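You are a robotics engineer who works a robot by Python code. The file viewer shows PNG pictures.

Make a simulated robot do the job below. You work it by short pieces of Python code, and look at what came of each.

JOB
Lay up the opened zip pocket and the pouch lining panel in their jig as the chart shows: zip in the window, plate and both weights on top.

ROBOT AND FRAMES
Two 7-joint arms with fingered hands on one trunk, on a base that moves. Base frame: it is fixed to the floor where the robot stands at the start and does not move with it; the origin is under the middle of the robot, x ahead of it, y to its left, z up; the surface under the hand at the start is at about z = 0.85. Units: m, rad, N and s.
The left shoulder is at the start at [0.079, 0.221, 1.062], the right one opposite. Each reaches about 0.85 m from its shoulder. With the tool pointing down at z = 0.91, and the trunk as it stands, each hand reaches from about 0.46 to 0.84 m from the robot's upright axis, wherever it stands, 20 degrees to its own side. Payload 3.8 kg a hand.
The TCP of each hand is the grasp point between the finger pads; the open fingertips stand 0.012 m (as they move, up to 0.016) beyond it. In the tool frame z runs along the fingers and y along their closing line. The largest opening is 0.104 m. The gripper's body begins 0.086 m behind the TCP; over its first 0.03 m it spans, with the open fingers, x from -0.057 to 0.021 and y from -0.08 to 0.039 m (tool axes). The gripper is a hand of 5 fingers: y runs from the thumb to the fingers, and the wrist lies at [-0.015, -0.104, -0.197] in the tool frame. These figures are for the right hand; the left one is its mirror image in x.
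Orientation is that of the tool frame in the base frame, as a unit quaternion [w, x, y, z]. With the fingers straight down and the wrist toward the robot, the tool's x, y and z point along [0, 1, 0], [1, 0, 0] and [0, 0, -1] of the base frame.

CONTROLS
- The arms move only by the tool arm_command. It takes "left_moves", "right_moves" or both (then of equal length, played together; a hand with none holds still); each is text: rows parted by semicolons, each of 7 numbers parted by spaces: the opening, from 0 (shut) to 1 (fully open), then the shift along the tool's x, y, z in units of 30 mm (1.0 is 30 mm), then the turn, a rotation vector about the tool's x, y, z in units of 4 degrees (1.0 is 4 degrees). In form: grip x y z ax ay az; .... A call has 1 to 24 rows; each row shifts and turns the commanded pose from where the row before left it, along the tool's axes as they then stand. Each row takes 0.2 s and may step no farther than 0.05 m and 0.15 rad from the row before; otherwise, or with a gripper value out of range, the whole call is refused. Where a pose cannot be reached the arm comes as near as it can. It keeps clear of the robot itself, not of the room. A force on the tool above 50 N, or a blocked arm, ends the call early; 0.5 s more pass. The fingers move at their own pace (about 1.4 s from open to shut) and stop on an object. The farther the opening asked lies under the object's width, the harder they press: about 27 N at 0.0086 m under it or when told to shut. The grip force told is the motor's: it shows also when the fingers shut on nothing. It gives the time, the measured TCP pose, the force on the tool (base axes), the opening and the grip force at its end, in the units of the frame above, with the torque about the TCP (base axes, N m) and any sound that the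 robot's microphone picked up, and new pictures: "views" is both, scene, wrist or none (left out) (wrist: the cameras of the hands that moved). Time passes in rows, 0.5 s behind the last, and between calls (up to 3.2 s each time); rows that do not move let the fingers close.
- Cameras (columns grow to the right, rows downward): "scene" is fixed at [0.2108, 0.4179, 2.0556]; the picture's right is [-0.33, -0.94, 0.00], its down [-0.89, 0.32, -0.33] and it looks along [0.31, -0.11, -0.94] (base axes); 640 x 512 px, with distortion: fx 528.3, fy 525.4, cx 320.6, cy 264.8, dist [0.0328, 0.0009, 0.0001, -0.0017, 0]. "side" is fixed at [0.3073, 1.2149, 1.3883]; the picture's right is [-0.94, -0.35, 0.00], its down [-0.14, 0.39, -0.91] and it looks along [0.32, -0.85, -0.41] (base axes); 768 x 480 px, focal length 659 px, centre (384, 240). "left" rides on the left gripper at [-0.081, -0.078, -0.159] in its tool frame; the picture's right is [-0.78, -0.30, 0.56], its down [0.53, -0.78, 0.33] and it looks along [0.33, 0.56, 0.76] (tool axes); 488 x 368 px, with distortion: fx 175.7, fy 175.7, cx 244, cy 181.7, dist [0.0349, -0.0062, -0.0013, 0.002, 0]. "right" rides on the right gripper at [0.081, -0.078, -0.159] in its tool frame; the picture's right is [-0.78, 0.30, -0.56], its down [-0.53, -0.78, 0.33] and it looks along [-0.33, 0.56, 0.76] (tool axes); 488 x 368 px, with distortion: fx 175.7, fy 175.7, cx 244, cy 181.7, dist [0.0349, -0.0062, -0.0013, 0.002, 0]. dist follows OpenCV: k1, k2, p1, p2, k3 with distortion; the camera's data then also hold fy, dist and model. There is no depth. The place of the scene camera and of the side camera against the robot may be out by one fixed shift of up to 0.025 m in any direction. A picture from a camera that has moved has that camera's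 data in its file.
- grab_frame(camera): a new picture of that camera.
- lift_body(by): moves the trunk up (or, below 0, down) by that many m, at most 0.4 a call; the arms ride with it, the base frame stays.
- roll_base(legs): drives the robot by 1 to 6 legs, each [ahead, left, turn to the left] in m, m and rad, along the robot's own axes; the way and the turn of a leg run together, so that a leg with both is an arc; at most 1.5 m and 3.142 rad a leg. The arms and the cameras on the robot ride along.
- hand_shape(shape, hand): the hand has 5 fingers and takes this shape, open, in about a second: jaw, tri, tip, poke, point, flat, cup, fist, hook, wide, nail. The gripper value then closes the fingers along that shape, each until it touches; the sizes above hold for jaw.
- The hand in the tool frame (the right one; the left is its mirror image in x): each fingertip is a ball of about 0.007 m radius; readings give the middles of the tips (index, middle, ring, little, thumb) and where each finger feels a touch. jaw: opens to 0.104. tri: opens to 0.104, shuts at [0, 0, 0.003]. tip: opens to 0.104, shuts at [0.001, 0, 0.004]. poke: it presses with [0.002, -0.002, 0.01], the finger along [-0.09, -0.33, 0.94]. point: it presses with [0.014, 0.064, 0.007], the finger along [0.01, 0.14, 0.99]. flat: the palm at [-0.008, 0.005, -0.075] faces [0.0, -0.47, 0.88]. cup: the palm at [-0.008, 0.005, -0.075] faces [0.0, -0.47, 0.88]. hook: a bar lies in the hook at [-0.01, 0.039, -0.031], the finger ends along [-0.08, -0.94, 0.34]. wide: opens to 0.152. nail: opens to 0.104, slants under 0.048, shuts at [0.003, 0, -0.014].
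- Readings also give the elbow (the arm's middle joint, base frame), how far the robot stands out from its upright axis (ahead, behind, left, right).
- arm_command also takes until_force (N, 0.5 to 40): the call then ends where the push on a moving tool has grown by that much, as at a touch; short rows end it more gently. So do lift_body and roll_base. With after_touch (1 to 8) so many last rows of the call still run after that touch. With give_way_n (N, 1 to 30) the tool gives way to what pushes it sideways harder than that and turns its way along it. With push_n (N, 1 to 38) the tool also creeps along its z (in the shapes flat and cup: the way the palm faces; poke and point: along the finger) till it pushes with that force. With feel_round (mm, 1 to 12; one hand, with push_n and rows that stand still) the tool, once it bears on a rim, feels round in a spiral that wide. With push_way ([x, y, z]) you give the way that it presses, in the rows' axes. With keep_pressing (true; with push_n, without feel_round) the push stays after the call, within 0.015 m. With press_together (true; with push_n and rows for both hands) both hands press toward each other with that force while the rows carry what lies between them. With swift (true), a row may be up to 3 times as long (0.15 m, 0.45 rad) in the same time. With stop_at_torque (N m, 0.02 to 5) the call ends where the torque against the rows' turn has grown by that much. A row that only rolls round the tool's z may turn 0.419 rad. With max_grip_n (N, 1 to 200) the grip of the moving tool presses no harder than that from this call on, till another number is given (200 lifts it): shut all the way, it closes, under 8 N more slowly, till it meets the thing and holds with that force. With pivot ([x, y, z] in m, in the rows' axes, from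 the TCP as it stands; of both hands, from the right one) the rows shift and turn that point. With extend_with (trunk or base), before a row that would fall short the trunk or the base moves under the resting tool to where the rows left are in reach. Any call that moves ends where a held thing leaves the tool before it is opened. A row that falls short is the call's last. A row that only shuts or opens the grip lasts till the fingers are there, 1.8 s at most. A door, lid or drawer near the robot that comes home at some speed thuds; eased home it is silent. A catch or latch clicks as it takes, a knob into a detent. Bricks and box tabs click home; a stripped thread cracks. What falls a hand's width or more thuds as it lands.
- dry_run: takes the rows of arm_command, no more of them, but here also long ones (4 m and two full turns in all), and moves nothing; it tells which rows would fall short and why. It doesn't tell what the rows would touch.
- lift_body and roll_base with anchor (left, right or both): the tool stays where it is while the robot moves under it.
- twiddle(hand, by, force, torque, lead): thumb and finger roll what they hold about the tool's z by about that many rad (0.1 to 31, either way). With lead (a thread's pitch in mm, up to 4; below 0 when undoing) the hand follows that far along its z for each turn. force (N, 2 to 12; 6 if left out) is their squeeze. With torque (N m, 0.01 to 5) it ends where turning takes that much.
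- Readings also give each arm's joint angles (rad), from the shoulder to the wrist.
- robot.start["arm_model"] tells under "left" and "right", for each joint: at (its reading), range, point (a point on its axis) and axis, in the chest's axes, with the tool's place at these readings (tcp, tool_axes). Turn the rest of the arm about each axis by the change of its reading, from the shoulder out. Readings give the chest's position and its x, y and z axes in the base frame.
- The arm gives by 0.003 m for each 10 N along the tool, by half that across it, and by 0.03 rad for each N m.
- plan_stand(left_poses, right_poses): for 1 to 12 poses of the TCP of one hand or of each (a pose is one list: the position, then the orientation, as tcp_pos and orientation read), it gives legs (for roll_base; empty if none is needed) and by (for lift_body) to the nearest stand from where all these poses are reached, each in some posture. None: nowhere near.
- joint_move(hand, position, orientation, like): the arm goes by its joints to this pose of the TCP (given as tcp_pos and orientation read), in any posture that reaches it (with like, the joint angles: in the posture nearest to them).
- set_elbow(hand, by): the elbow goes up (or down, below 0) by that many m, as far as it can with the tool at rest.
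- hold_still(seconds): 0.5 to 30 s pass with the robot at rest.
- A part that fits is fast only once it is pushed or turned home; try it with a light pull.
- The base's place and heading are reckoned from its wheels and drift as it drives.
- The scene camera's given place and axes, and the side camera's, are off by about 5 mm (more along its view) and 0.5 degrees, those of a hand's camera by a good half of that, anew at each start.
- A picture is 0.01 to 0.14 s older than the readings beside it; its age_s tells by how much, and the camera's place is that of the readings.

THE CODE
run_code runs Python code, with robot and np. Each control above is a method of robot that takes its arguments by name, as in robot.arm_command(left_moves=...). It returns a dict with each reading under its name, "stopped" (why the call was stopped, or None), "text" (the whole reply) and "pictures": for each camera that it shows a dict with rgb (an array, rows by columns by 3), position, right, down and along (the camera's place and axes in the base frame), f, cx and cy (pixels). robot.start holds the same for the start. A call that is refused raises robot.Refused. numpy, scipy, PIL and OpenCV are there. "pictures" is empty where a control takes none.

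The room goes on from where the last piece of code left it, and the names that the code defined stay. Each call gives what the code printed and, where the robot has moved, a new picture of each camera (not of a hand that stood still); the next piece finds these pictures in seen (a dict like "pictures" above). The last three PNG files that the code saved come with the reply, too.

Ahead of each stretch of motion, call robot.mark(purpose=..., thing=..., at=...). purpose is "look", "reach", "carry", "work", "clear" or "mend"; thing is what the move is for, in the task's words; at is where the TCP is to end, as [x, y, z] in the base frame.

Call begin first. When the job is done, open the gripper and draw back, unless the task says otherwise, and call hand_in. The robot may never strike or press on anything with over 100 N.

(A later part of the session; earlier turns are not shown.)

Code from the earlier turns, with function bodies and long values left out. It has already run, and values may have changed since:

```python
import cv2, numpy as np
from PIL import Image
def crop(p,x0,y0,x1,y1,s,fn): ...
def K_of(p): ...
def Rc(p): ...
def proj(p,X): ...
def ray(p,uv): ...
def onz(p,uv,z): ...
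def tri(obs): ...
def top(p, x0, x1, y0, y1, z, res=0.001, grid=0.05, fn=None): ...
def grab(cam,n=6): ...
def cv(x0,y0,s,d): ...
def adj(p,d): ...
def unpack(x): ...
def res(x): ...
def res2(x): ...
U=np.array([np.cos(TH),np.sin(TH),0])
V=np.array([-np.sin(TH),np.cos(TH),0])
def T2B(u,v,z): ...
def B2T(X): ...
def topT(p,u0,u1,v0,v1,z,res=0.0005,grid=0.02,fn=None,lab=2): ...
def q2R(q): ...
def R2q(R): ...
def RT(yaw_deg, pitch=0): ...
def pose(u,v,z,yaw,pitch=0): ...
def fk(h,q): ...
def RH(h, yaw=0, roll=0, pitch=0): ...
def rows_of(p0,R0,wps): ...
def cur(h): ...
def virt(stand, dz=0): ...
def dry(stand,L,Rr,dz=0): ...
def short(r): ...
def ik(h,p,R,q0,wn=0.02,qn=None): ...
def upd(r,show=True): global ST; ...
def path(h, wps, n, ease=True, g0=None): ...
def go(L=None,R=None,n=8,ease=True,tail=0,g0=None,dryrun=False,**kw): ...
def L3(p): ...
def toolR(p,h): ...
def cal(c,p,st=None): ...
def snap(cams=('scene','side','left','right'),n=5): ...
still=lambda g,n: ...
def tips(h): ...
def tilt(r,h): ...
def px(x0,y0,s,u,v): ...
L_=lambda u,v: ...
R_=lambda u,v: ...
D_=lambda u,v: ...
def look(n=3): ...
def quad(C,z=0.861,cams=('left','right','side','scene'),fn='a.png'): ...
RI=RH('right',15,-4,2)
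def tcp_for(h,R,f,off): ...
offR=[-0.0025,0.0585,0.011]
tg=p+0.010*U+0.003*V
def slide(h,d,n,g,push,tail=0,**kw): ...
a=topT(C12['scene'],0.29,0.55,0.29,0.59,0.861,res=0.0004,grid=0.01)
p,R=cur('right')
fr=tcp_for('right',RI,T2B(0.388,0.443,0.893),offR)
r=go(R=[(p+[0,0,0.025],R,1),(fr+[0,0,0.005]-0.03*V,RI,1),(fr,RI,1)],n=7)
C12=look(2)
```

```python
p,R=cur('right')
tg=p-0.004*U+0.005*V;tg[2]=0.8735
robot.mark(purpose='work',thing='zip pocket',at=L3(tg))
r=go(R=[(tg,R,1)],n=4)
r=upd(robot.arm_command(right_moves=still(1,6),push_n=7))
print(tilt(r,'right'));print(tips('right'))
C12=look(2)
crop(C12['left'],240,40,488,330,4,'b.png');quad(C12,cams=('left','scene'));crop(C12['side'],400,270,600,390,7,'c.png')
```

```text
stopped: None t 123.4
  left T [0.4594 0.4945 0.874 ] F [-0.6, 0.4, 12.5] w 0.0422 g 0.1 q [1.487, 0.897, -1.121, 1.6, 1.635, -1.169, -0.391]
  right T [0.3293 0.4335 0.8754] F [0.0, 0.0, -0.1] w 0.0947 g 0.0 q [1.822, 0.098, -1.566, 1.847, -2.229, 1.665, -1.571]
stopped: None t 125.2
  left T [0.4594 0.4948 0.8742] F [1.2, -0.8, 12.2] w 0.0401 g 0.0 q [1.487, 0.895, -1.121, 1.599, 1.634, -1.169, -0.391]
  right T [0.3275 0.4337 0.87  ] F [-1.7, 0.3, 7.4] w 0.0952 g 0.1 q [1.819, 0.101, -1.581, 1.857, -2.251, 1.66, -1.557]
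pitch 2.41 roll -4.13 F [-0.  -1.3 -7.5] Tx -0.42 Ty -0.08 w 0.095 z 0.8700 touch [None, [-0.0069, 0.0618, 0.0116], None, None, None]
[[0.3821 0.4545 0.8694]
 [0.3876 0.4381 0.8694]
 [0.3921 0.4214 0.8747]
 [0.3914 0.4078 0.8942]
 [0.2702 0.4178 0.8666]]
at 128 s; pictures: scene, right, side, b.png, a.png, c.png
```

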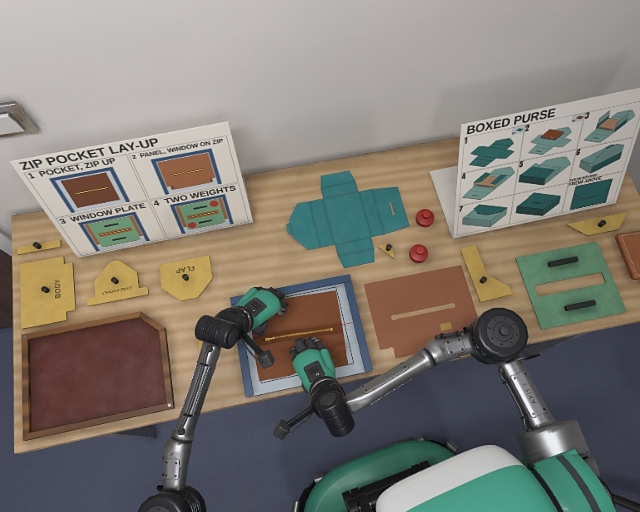

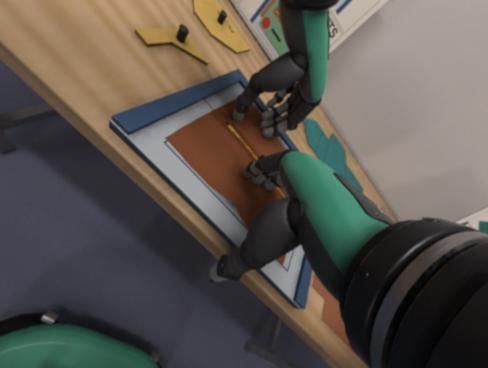

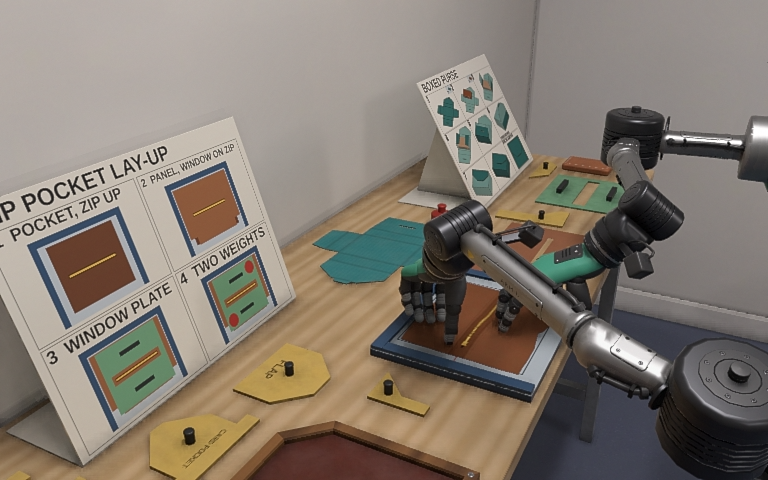

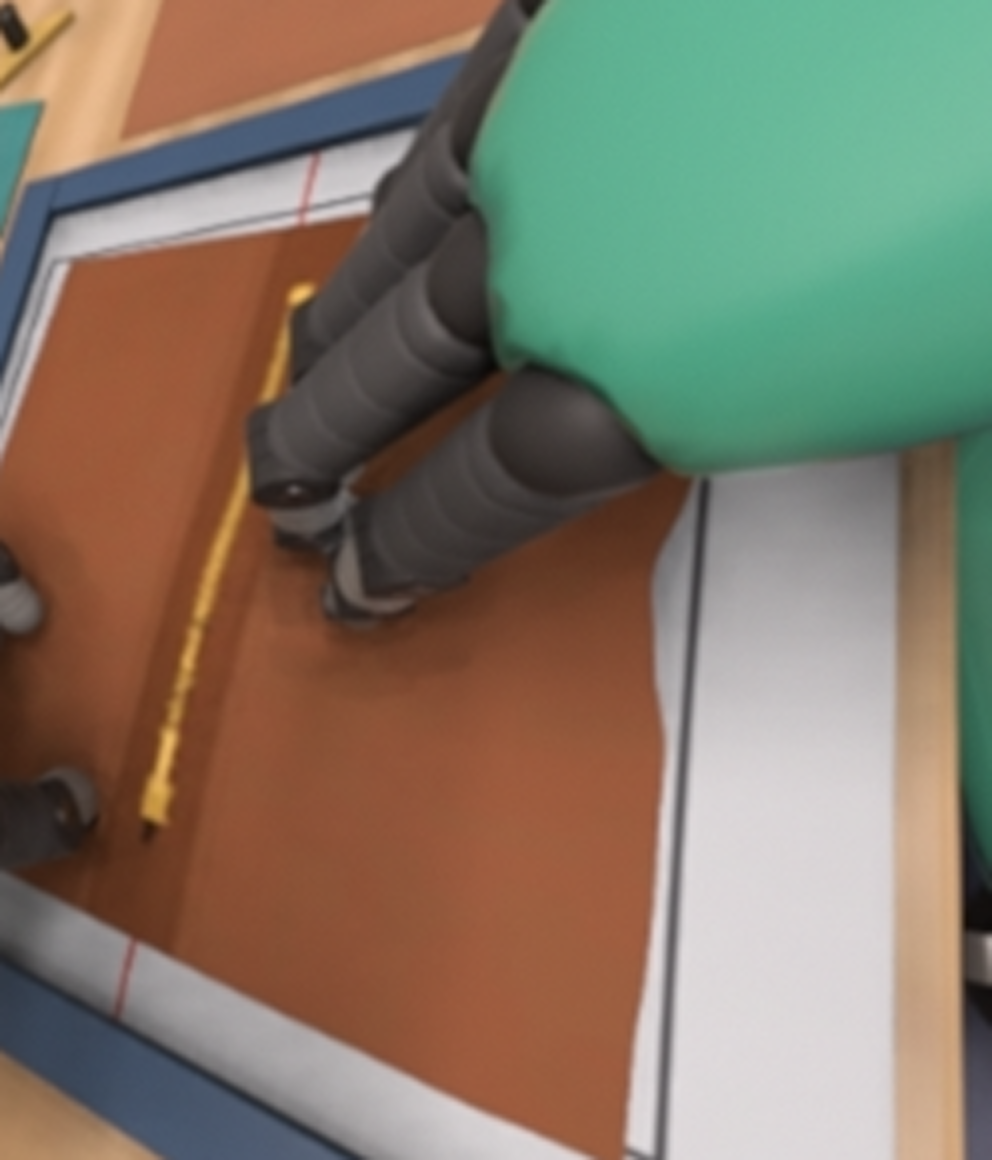

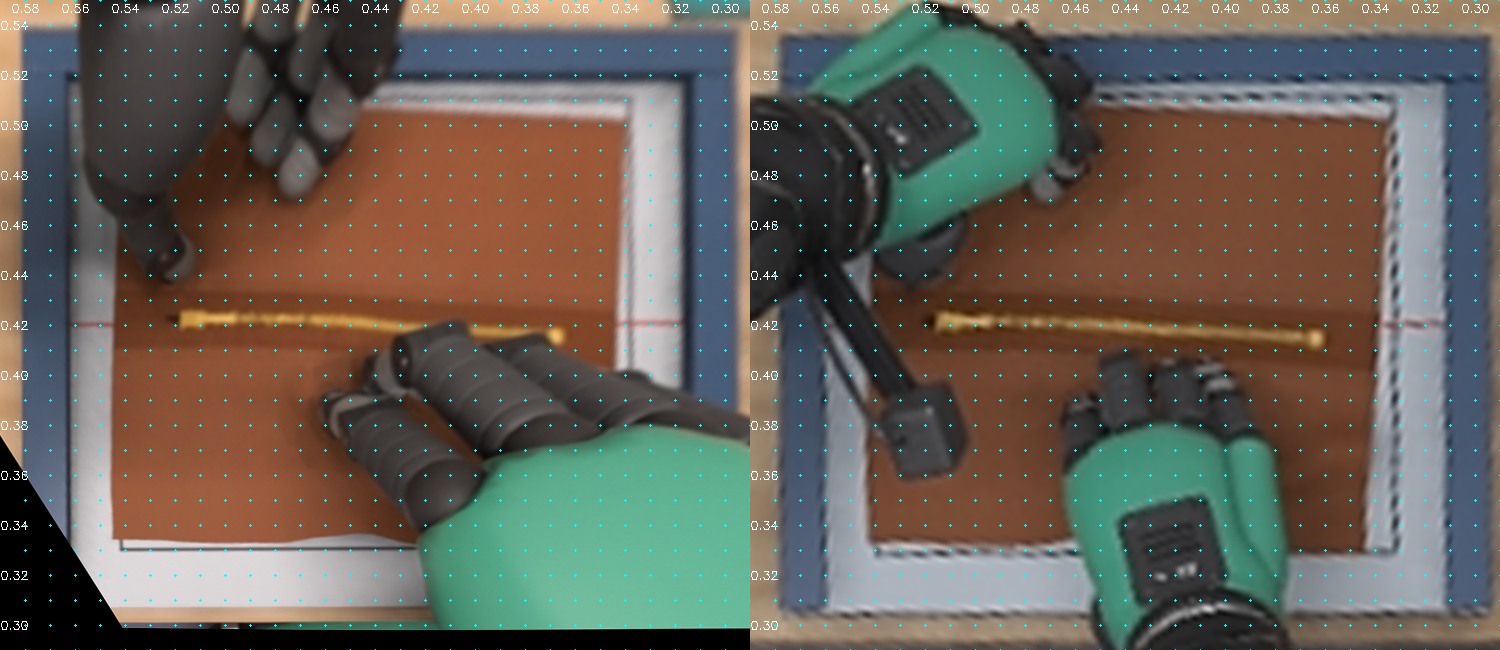

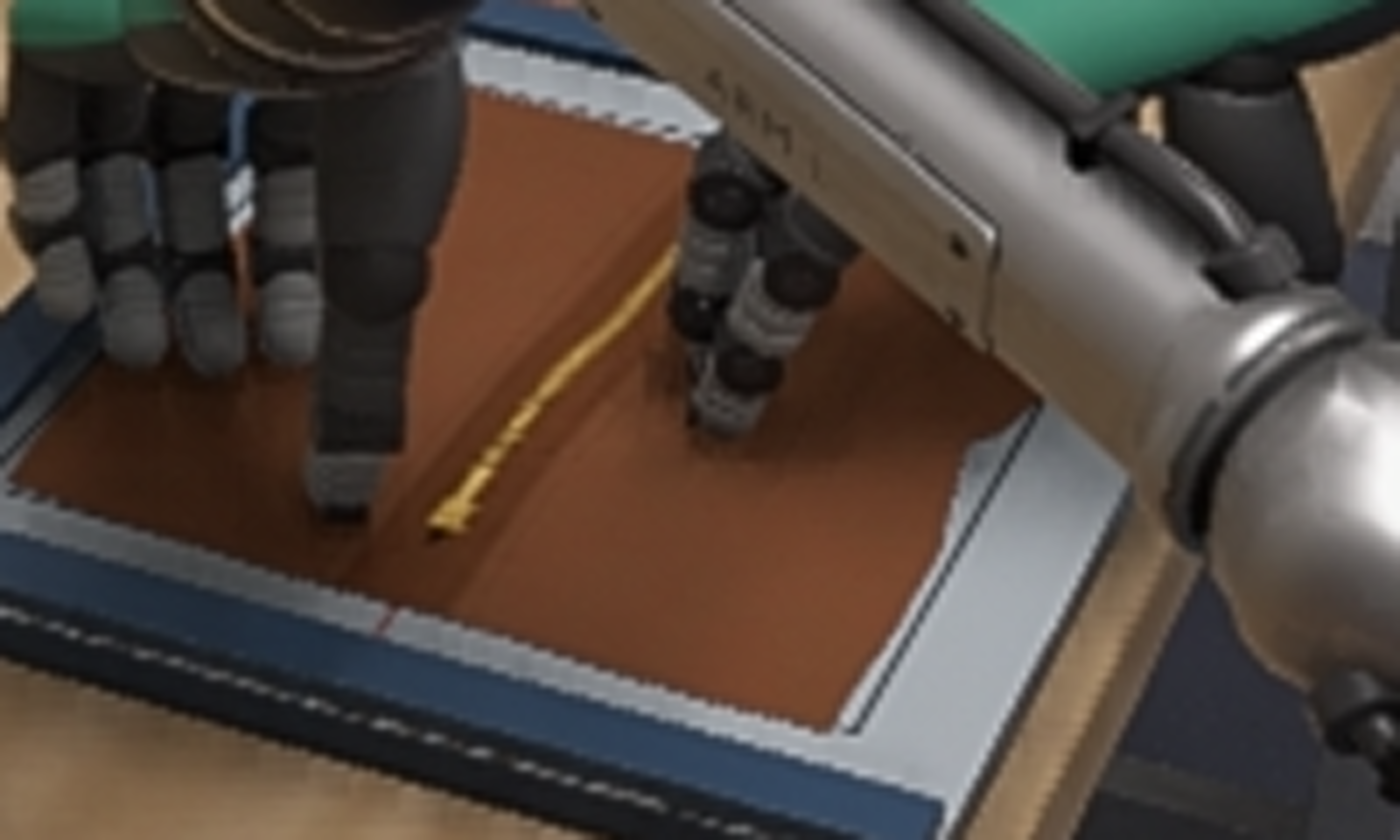

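```python
p,R=cur('right')
RA=RH('right',28,0,0.3)
tg=T2B(0.405,0.374,0.8765)
robot.mark(purpose='work',thing='zip pocket',at=L3(tg))
r=go(R=[(p+[0,0,0.02],R,.9),(T2B(0.385,0.39,0.897),RH('right',24,-1,0.5),.5),(tg,RA,.45)],n=9,g0=1)
r=upd(robot.arm_command(left_moves=still(.4,5),right_moves=still(.45,5),push_n=4))
print(tilt(r,'right'),tilt(r,'left'));print(tips('right'))
def zipfit(C,cam='scene',z=0.862,v0=0.35,v1=0.53,show=True):
    res=0.0004
    im=topT(C[cam],0.39,0.45,v0,v1,z,res=res,grid=0).astype(float)
    s=np.clip(im[...,1]-0.62*im[...,0]-0.1*im[...,2]-5,0,None)*((im[...,0]-im[...,2])>55)*(im[...,0]>im[...,1])
    us=0.45-res*np.arange(im.shape[0]);vs=v1-res*np.arange(im.shape[1])
    w=s.sum(0);ok=w>max(30,0.25*np.median(w[w>30]) if (w>30).any() else 1e9)
    uc=(s*us[:,None]).sum(0)/np.maximum(w,1e-9)
    out=[(round(float(vs[ok][k].mean()),3),round(float(np.median(uc[ok][k])),4)) for k in np.array_split(np.arange(ok.sum()),6) if len(k)]
    if show: print(cam,'v',round(vs[ok].min(),4),round(vs[ok].max(),4),out)
    return vs[ok],uc[ok]
C12=look(2)
zipfit(C12);quad(C12)
```

```text
stopped: None t 131.4
  left T [0.4591 0.4948 0.8739] F [-0.6, -0.8, 10.3] w 0.0408 g 0.0 q [1.484, 0.899, -1.119, 1.602, 1.635, -1.166, -0.393]
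  right T [0.4061 0.3766 0.8729] F [1.2, 2.9, 6.5] w 0.0438 g 11.5 q [1.78, 0.435, -1.522, 1.873, -2.162, 1.326, -1.991]
stopped: None t 133.2
  left T [0.4602 0.4948 0.8743] F [-1.4, -1.1, 6.0] w 0.0429 g 0.0 q [1.489, 0.895, -1.117, 1.597, 1.637, -1.178, -0.391]
  right T [0.4069 0.3754 0.8744] F [1.2, 2.7, 5.2] w 0.0329 g 0.4 q [1.782, 0.436, -1.522, 1.873, -2.164, 1.326, -1.991]
pitch -0.16 roll 0.03 F [ 2.1  2.  -5.2] Tx -0.17 Ty -0.01 w 0.033 z 0.8744 touch None pitch -0.01 roll -1.67 F [-1.9  0.2 -5.9] Tx -0.17 Ty 0.05 w 0.043 z 0.8743 touch None
[[0.4252 0.3924 0.87  ]
 [0.4324 0.3771 0.8696]
 [0.4336 0.359  0.8729]
 [0.4436 0.3466 0.8864]
 [0.3865 0.3654 0.8732]]
scene v 0.4208 0.514 [(0.508, 0.4221), (0.497, 0.4225), (0.468, 0.4228), (0.453, 0.4229), (0.441, 0.422), (0.427, 0.4201)]
at 133 s; pictures: scene, right, side, a.png
```

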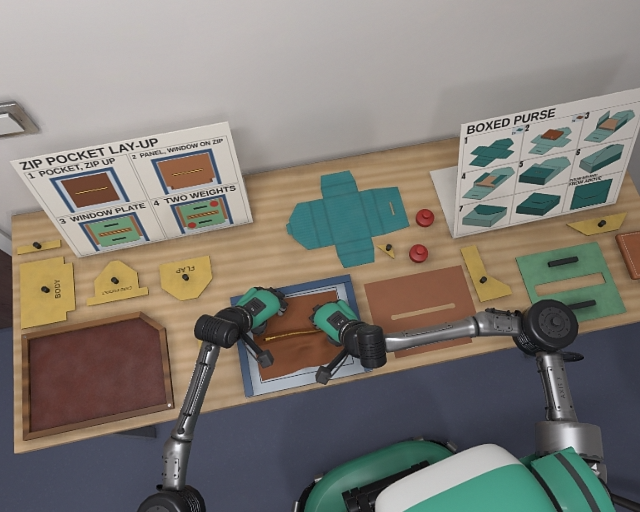

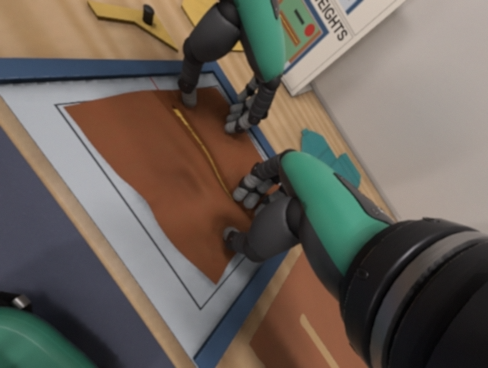

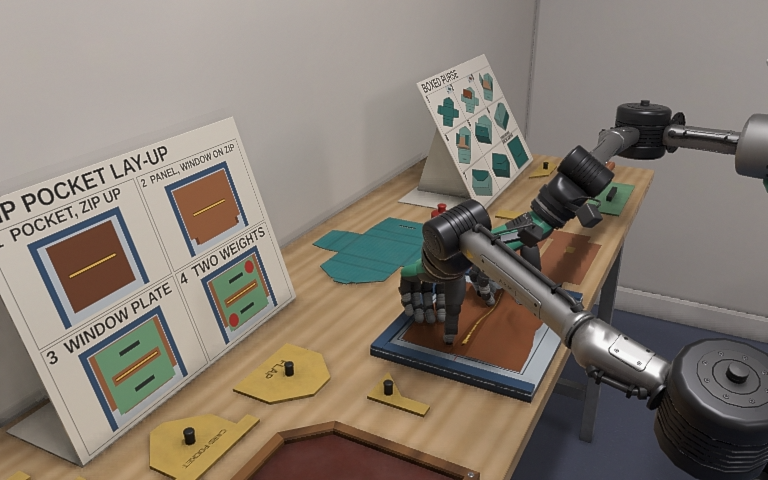

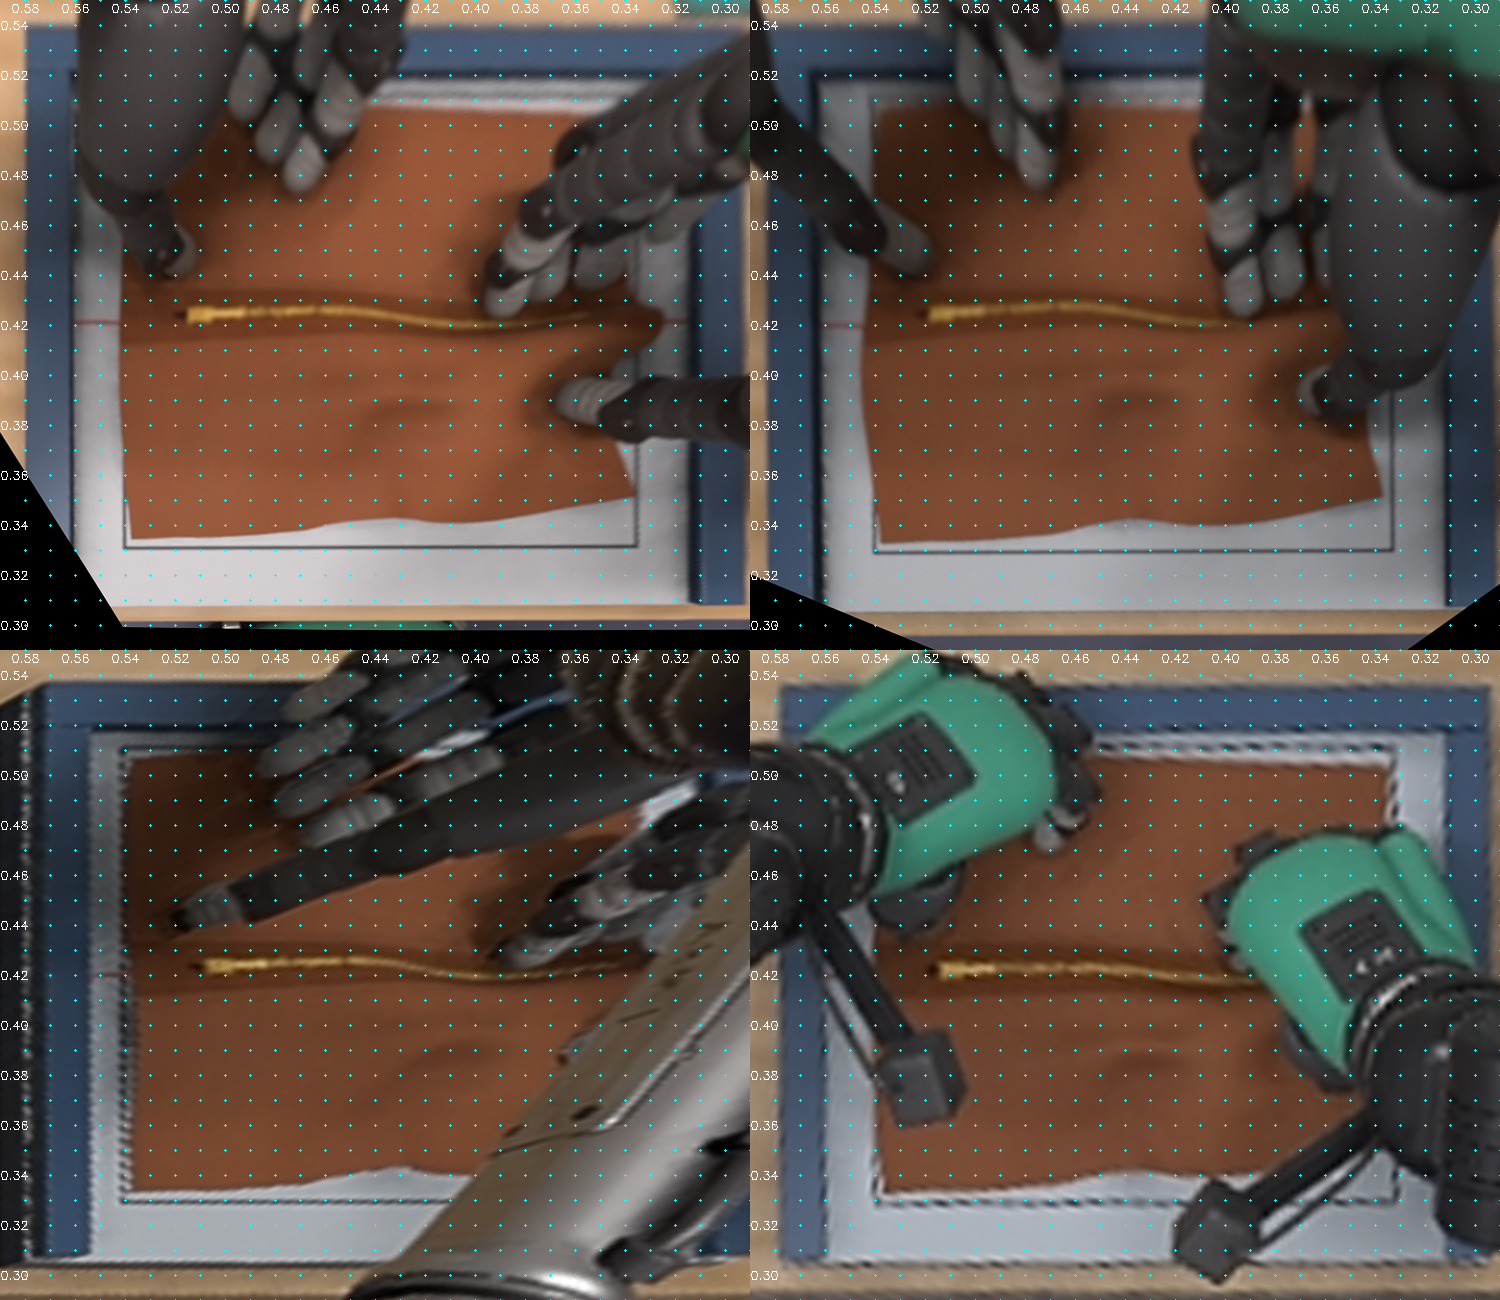

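```python
robot.mark(purpose='mend',thing='zip pocket',at=L3(cur('right')[0]))
mv='0.50 0 -0.08 0 -0.15 0 0; 0.55 0 -0.08 0 -0.15 0 0; 0.55 0 -0.06 0 0 0 0; '+still(.55,3)
r=upd(robot.arm_command(right_moves=mv,push_n=4))
print(tilt(r,'right'),tilt(r,'left'));print(tips('right'))
C12=look(2)
zipfit(C12);zipfit(C12,'left');zipfit(C12,'right');quad(C12,cams=('left','right'));crop(C12['left'],240,0,488,330,4,'b.png')
```

```text
stopped: None t 134.8
  left T [0.4601 0.4942 0.8739] F [-2.0, -1.6, 5.1] w 0.0434 g 0.1 q [1.489, 0.894, -1.119, 1.595, 1.639, -1.18, -0.393]
  right T [0.4019 0.3712 0.8739] F [1.7, 0.7, 3.0] w 0.0411 g 7.0 q [1.777, 0.457, -1.524, 1.915, -2.183, 1.323, -1.969]
pitch 0.56 roll 0.39 F [ 0.1  1.9 -3. ] Tx -0.13 Ty -0.05 w 0.041 z 0.8739 touch None pitch -0.15 roll -1.75 F [-2.7  0.3 -5. ] Tx -0.16 Ty 0.04 w 0.043 z 0.8739 touch None
[[0.4216 0.3874 0.8715]
 [0.4345 0.3769 0.8708]
 [0.4425 0.3609 0.8725]
 [0.4499 0.3481 0.8856]
 [0.3892 0.3664 0.875 ]]
scene v 0.3976 0.5132 [(0.504, 0.4209), (0.484, 0.4213), (0.462, 0.4217), (0.442, 0.4213), (0.424, 0.4198), (0.406, 0.418)]
left v 0.36 0.5144 [(0.507, 0.4211), (0.49, 0.4221), (0.47, 0.4227), (0.451, 0.4229), (0.435, 0.422), (0.406, 0.42)]
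right v 0.4388 0.5148 [(0.511, 0.4214), (0.504, 0.4223), (0.497, 0.4228), (0.48, 0.424), (0.464, 0.4247), (0.443, 0.4242)]
at 136 s; pictures: scene, right, side, a.png, b.png
```

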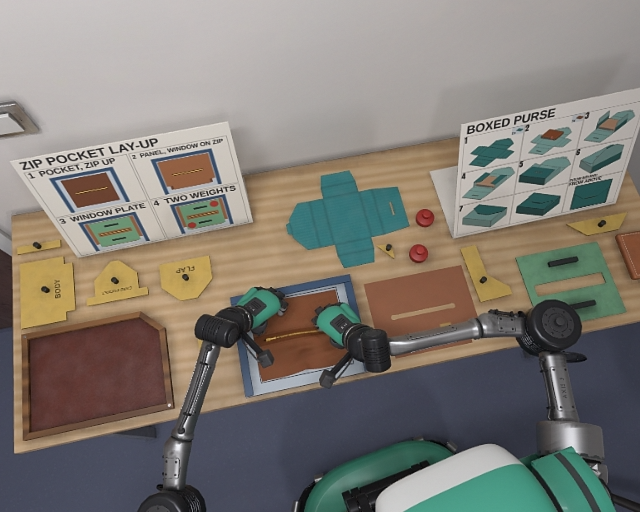

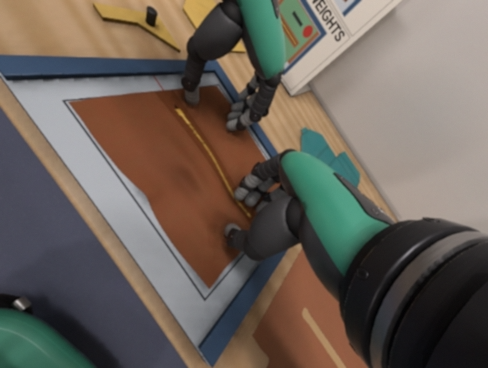

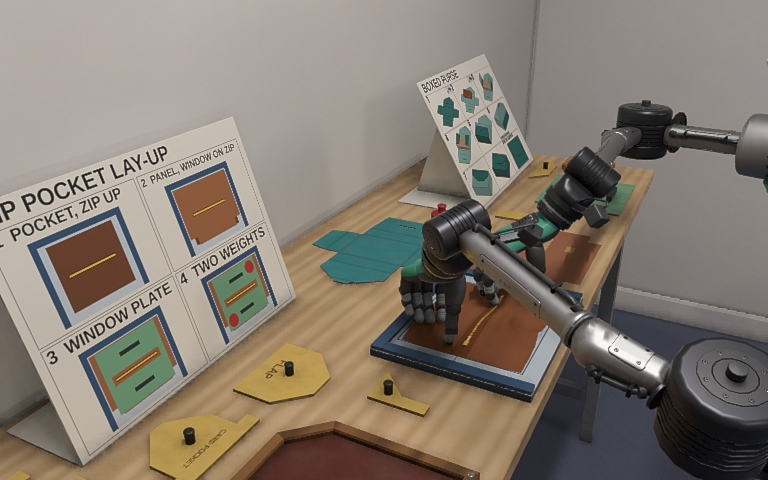

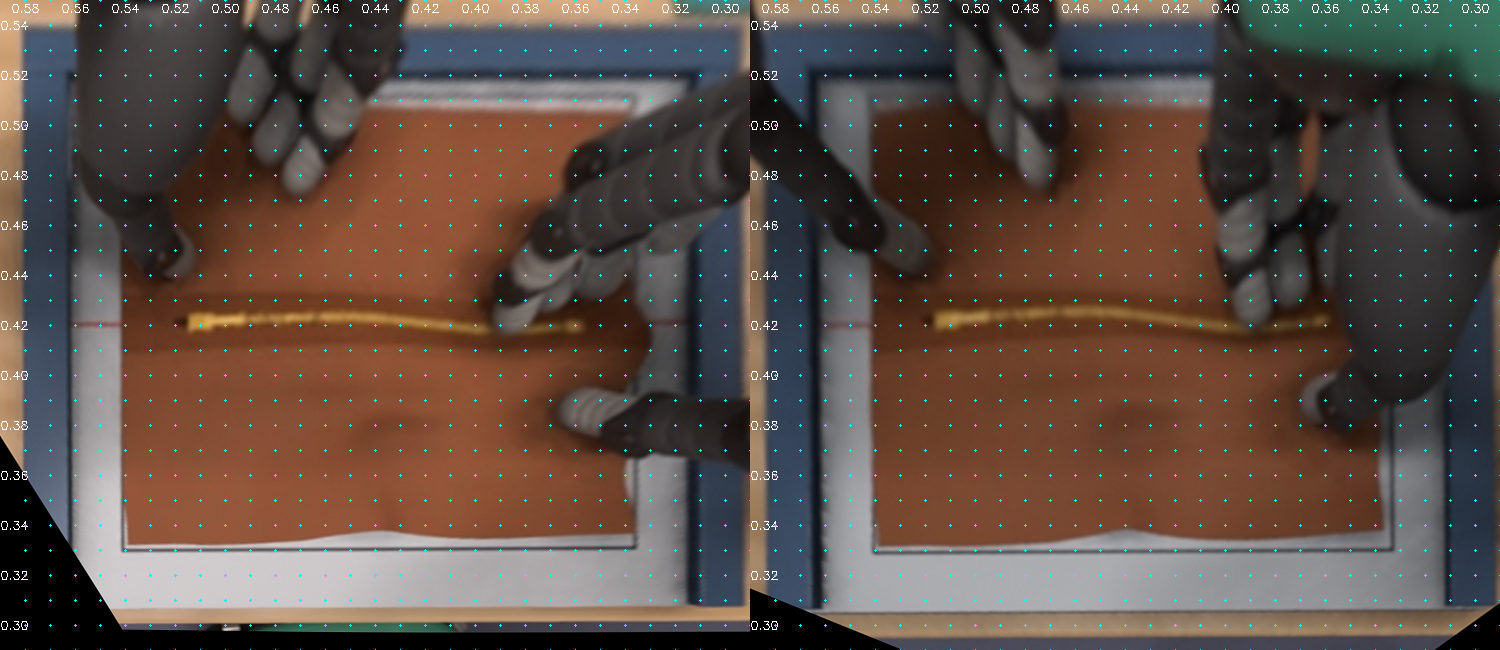

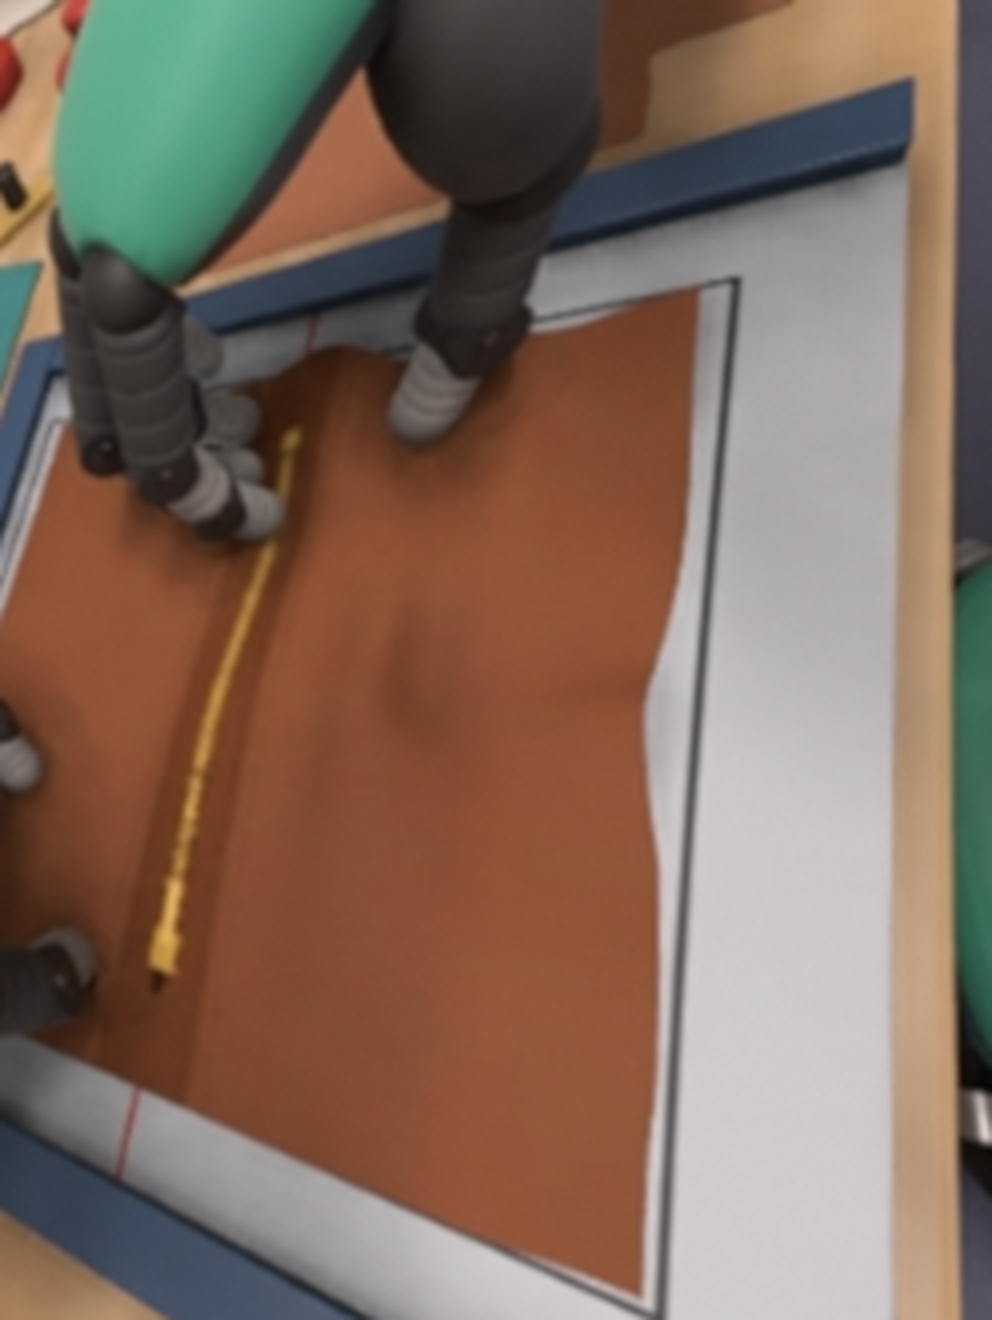

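```python
pl0,Rl0=cur('left');pr0,Rr0=cur('right')
RI2=RH('right',0,-4,1)
fr=tcp_for('right',RI2,T2B(0.375,0.147,0.872),offR);print(B2T(fr))
robot.mark(purpose='reach',thing='lining panel',at=L3(fr))
wl=[(pl0+[0,0,0.03],Rl0,.4),(T2B(0.43,0.53,0.95),RH('left',35,2,5),.4),(T2B(0.38,0.54,0.97),RH('left',20,2,10),.4)]
wr=[(pr0+[0,0,0.028],Rr0,.55),(T2B(0.37,0.27,0.925),RH('right',15,-2,1),.9),(fr+[0,0,0.012]+0.02*V,RI2,1),(fr,RI2,1)]
print(go(L=wl,R=wr,n=12,dryrun=True))
r=go(L=wl,R=wr,n=12)
print(tips('right'))
C13=look(4)
for c in ['scene','left','side']: zipfit(C13,c)
quad(C13);crop(C13['side'],360,250,600,410,6,'c.png');crop(C13['left'],200,40,470,330,4,'b.png')
```

```text
[0.31632044 0.15026123 0.8817762 ]
['right hand would fall short: row 10, 11, 12 (row 10: joint 4 at its end (1 is at the shoulder); short by 0.01 m and 0.017 rad; the last pose is in reach with the trunk moved by 0.05 m; with extend_with the robot looks for a place from which the rows are in reach)']
stopped: None t 138.6
  left T [0.3966 0.5414 0.967 ] F [-0.3, -0.6, 0.1] w 0.0427 g 0.0 q [1.497, 1.297, -0.979, 2.054, 1.513, -1.08, 0.199]
  right T [0.3189 0.1903 0.9022] F [0.2, -0.4, 0.2] w 0.0992 g 0.0 q [1.85, 0.925, -1.47, 2.51, -2.114, 1.745, -1.564]
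[[0.3768 0.1989 0.9   ]
 [0.3774 0.1818 0.9002]
 [0.3791 0.1657 0.9055]
 [0.3774 0.1513 0.9254]
 [0.2599 0.1879 0.8998]]
scene v 0.3584 0.5128 [(0.502, 0.4205), (0.473, 0.421), (0.447, 0.4211), (0.424, 0.4198), (0.395, 0.4182), (0.369, 0.4177)]
left v 0.3596 0.514 [(0.511, 0.4218), (0.505, 0.4221), (0.499, 0.4225), (0.49, 0.423), (0.457, 0.4241), (0.362, 0.4201)]
side v 0.412 0.5128 [(0.505, 0.4209), (0.489, 0.4217), (0.47, 0.4224), (0.453, 0.423), (0.437, 0.423), (0.421, 0.4216)]
at 139 s; pictures: scene, right, left, side, a.png, c.png, b.png
```

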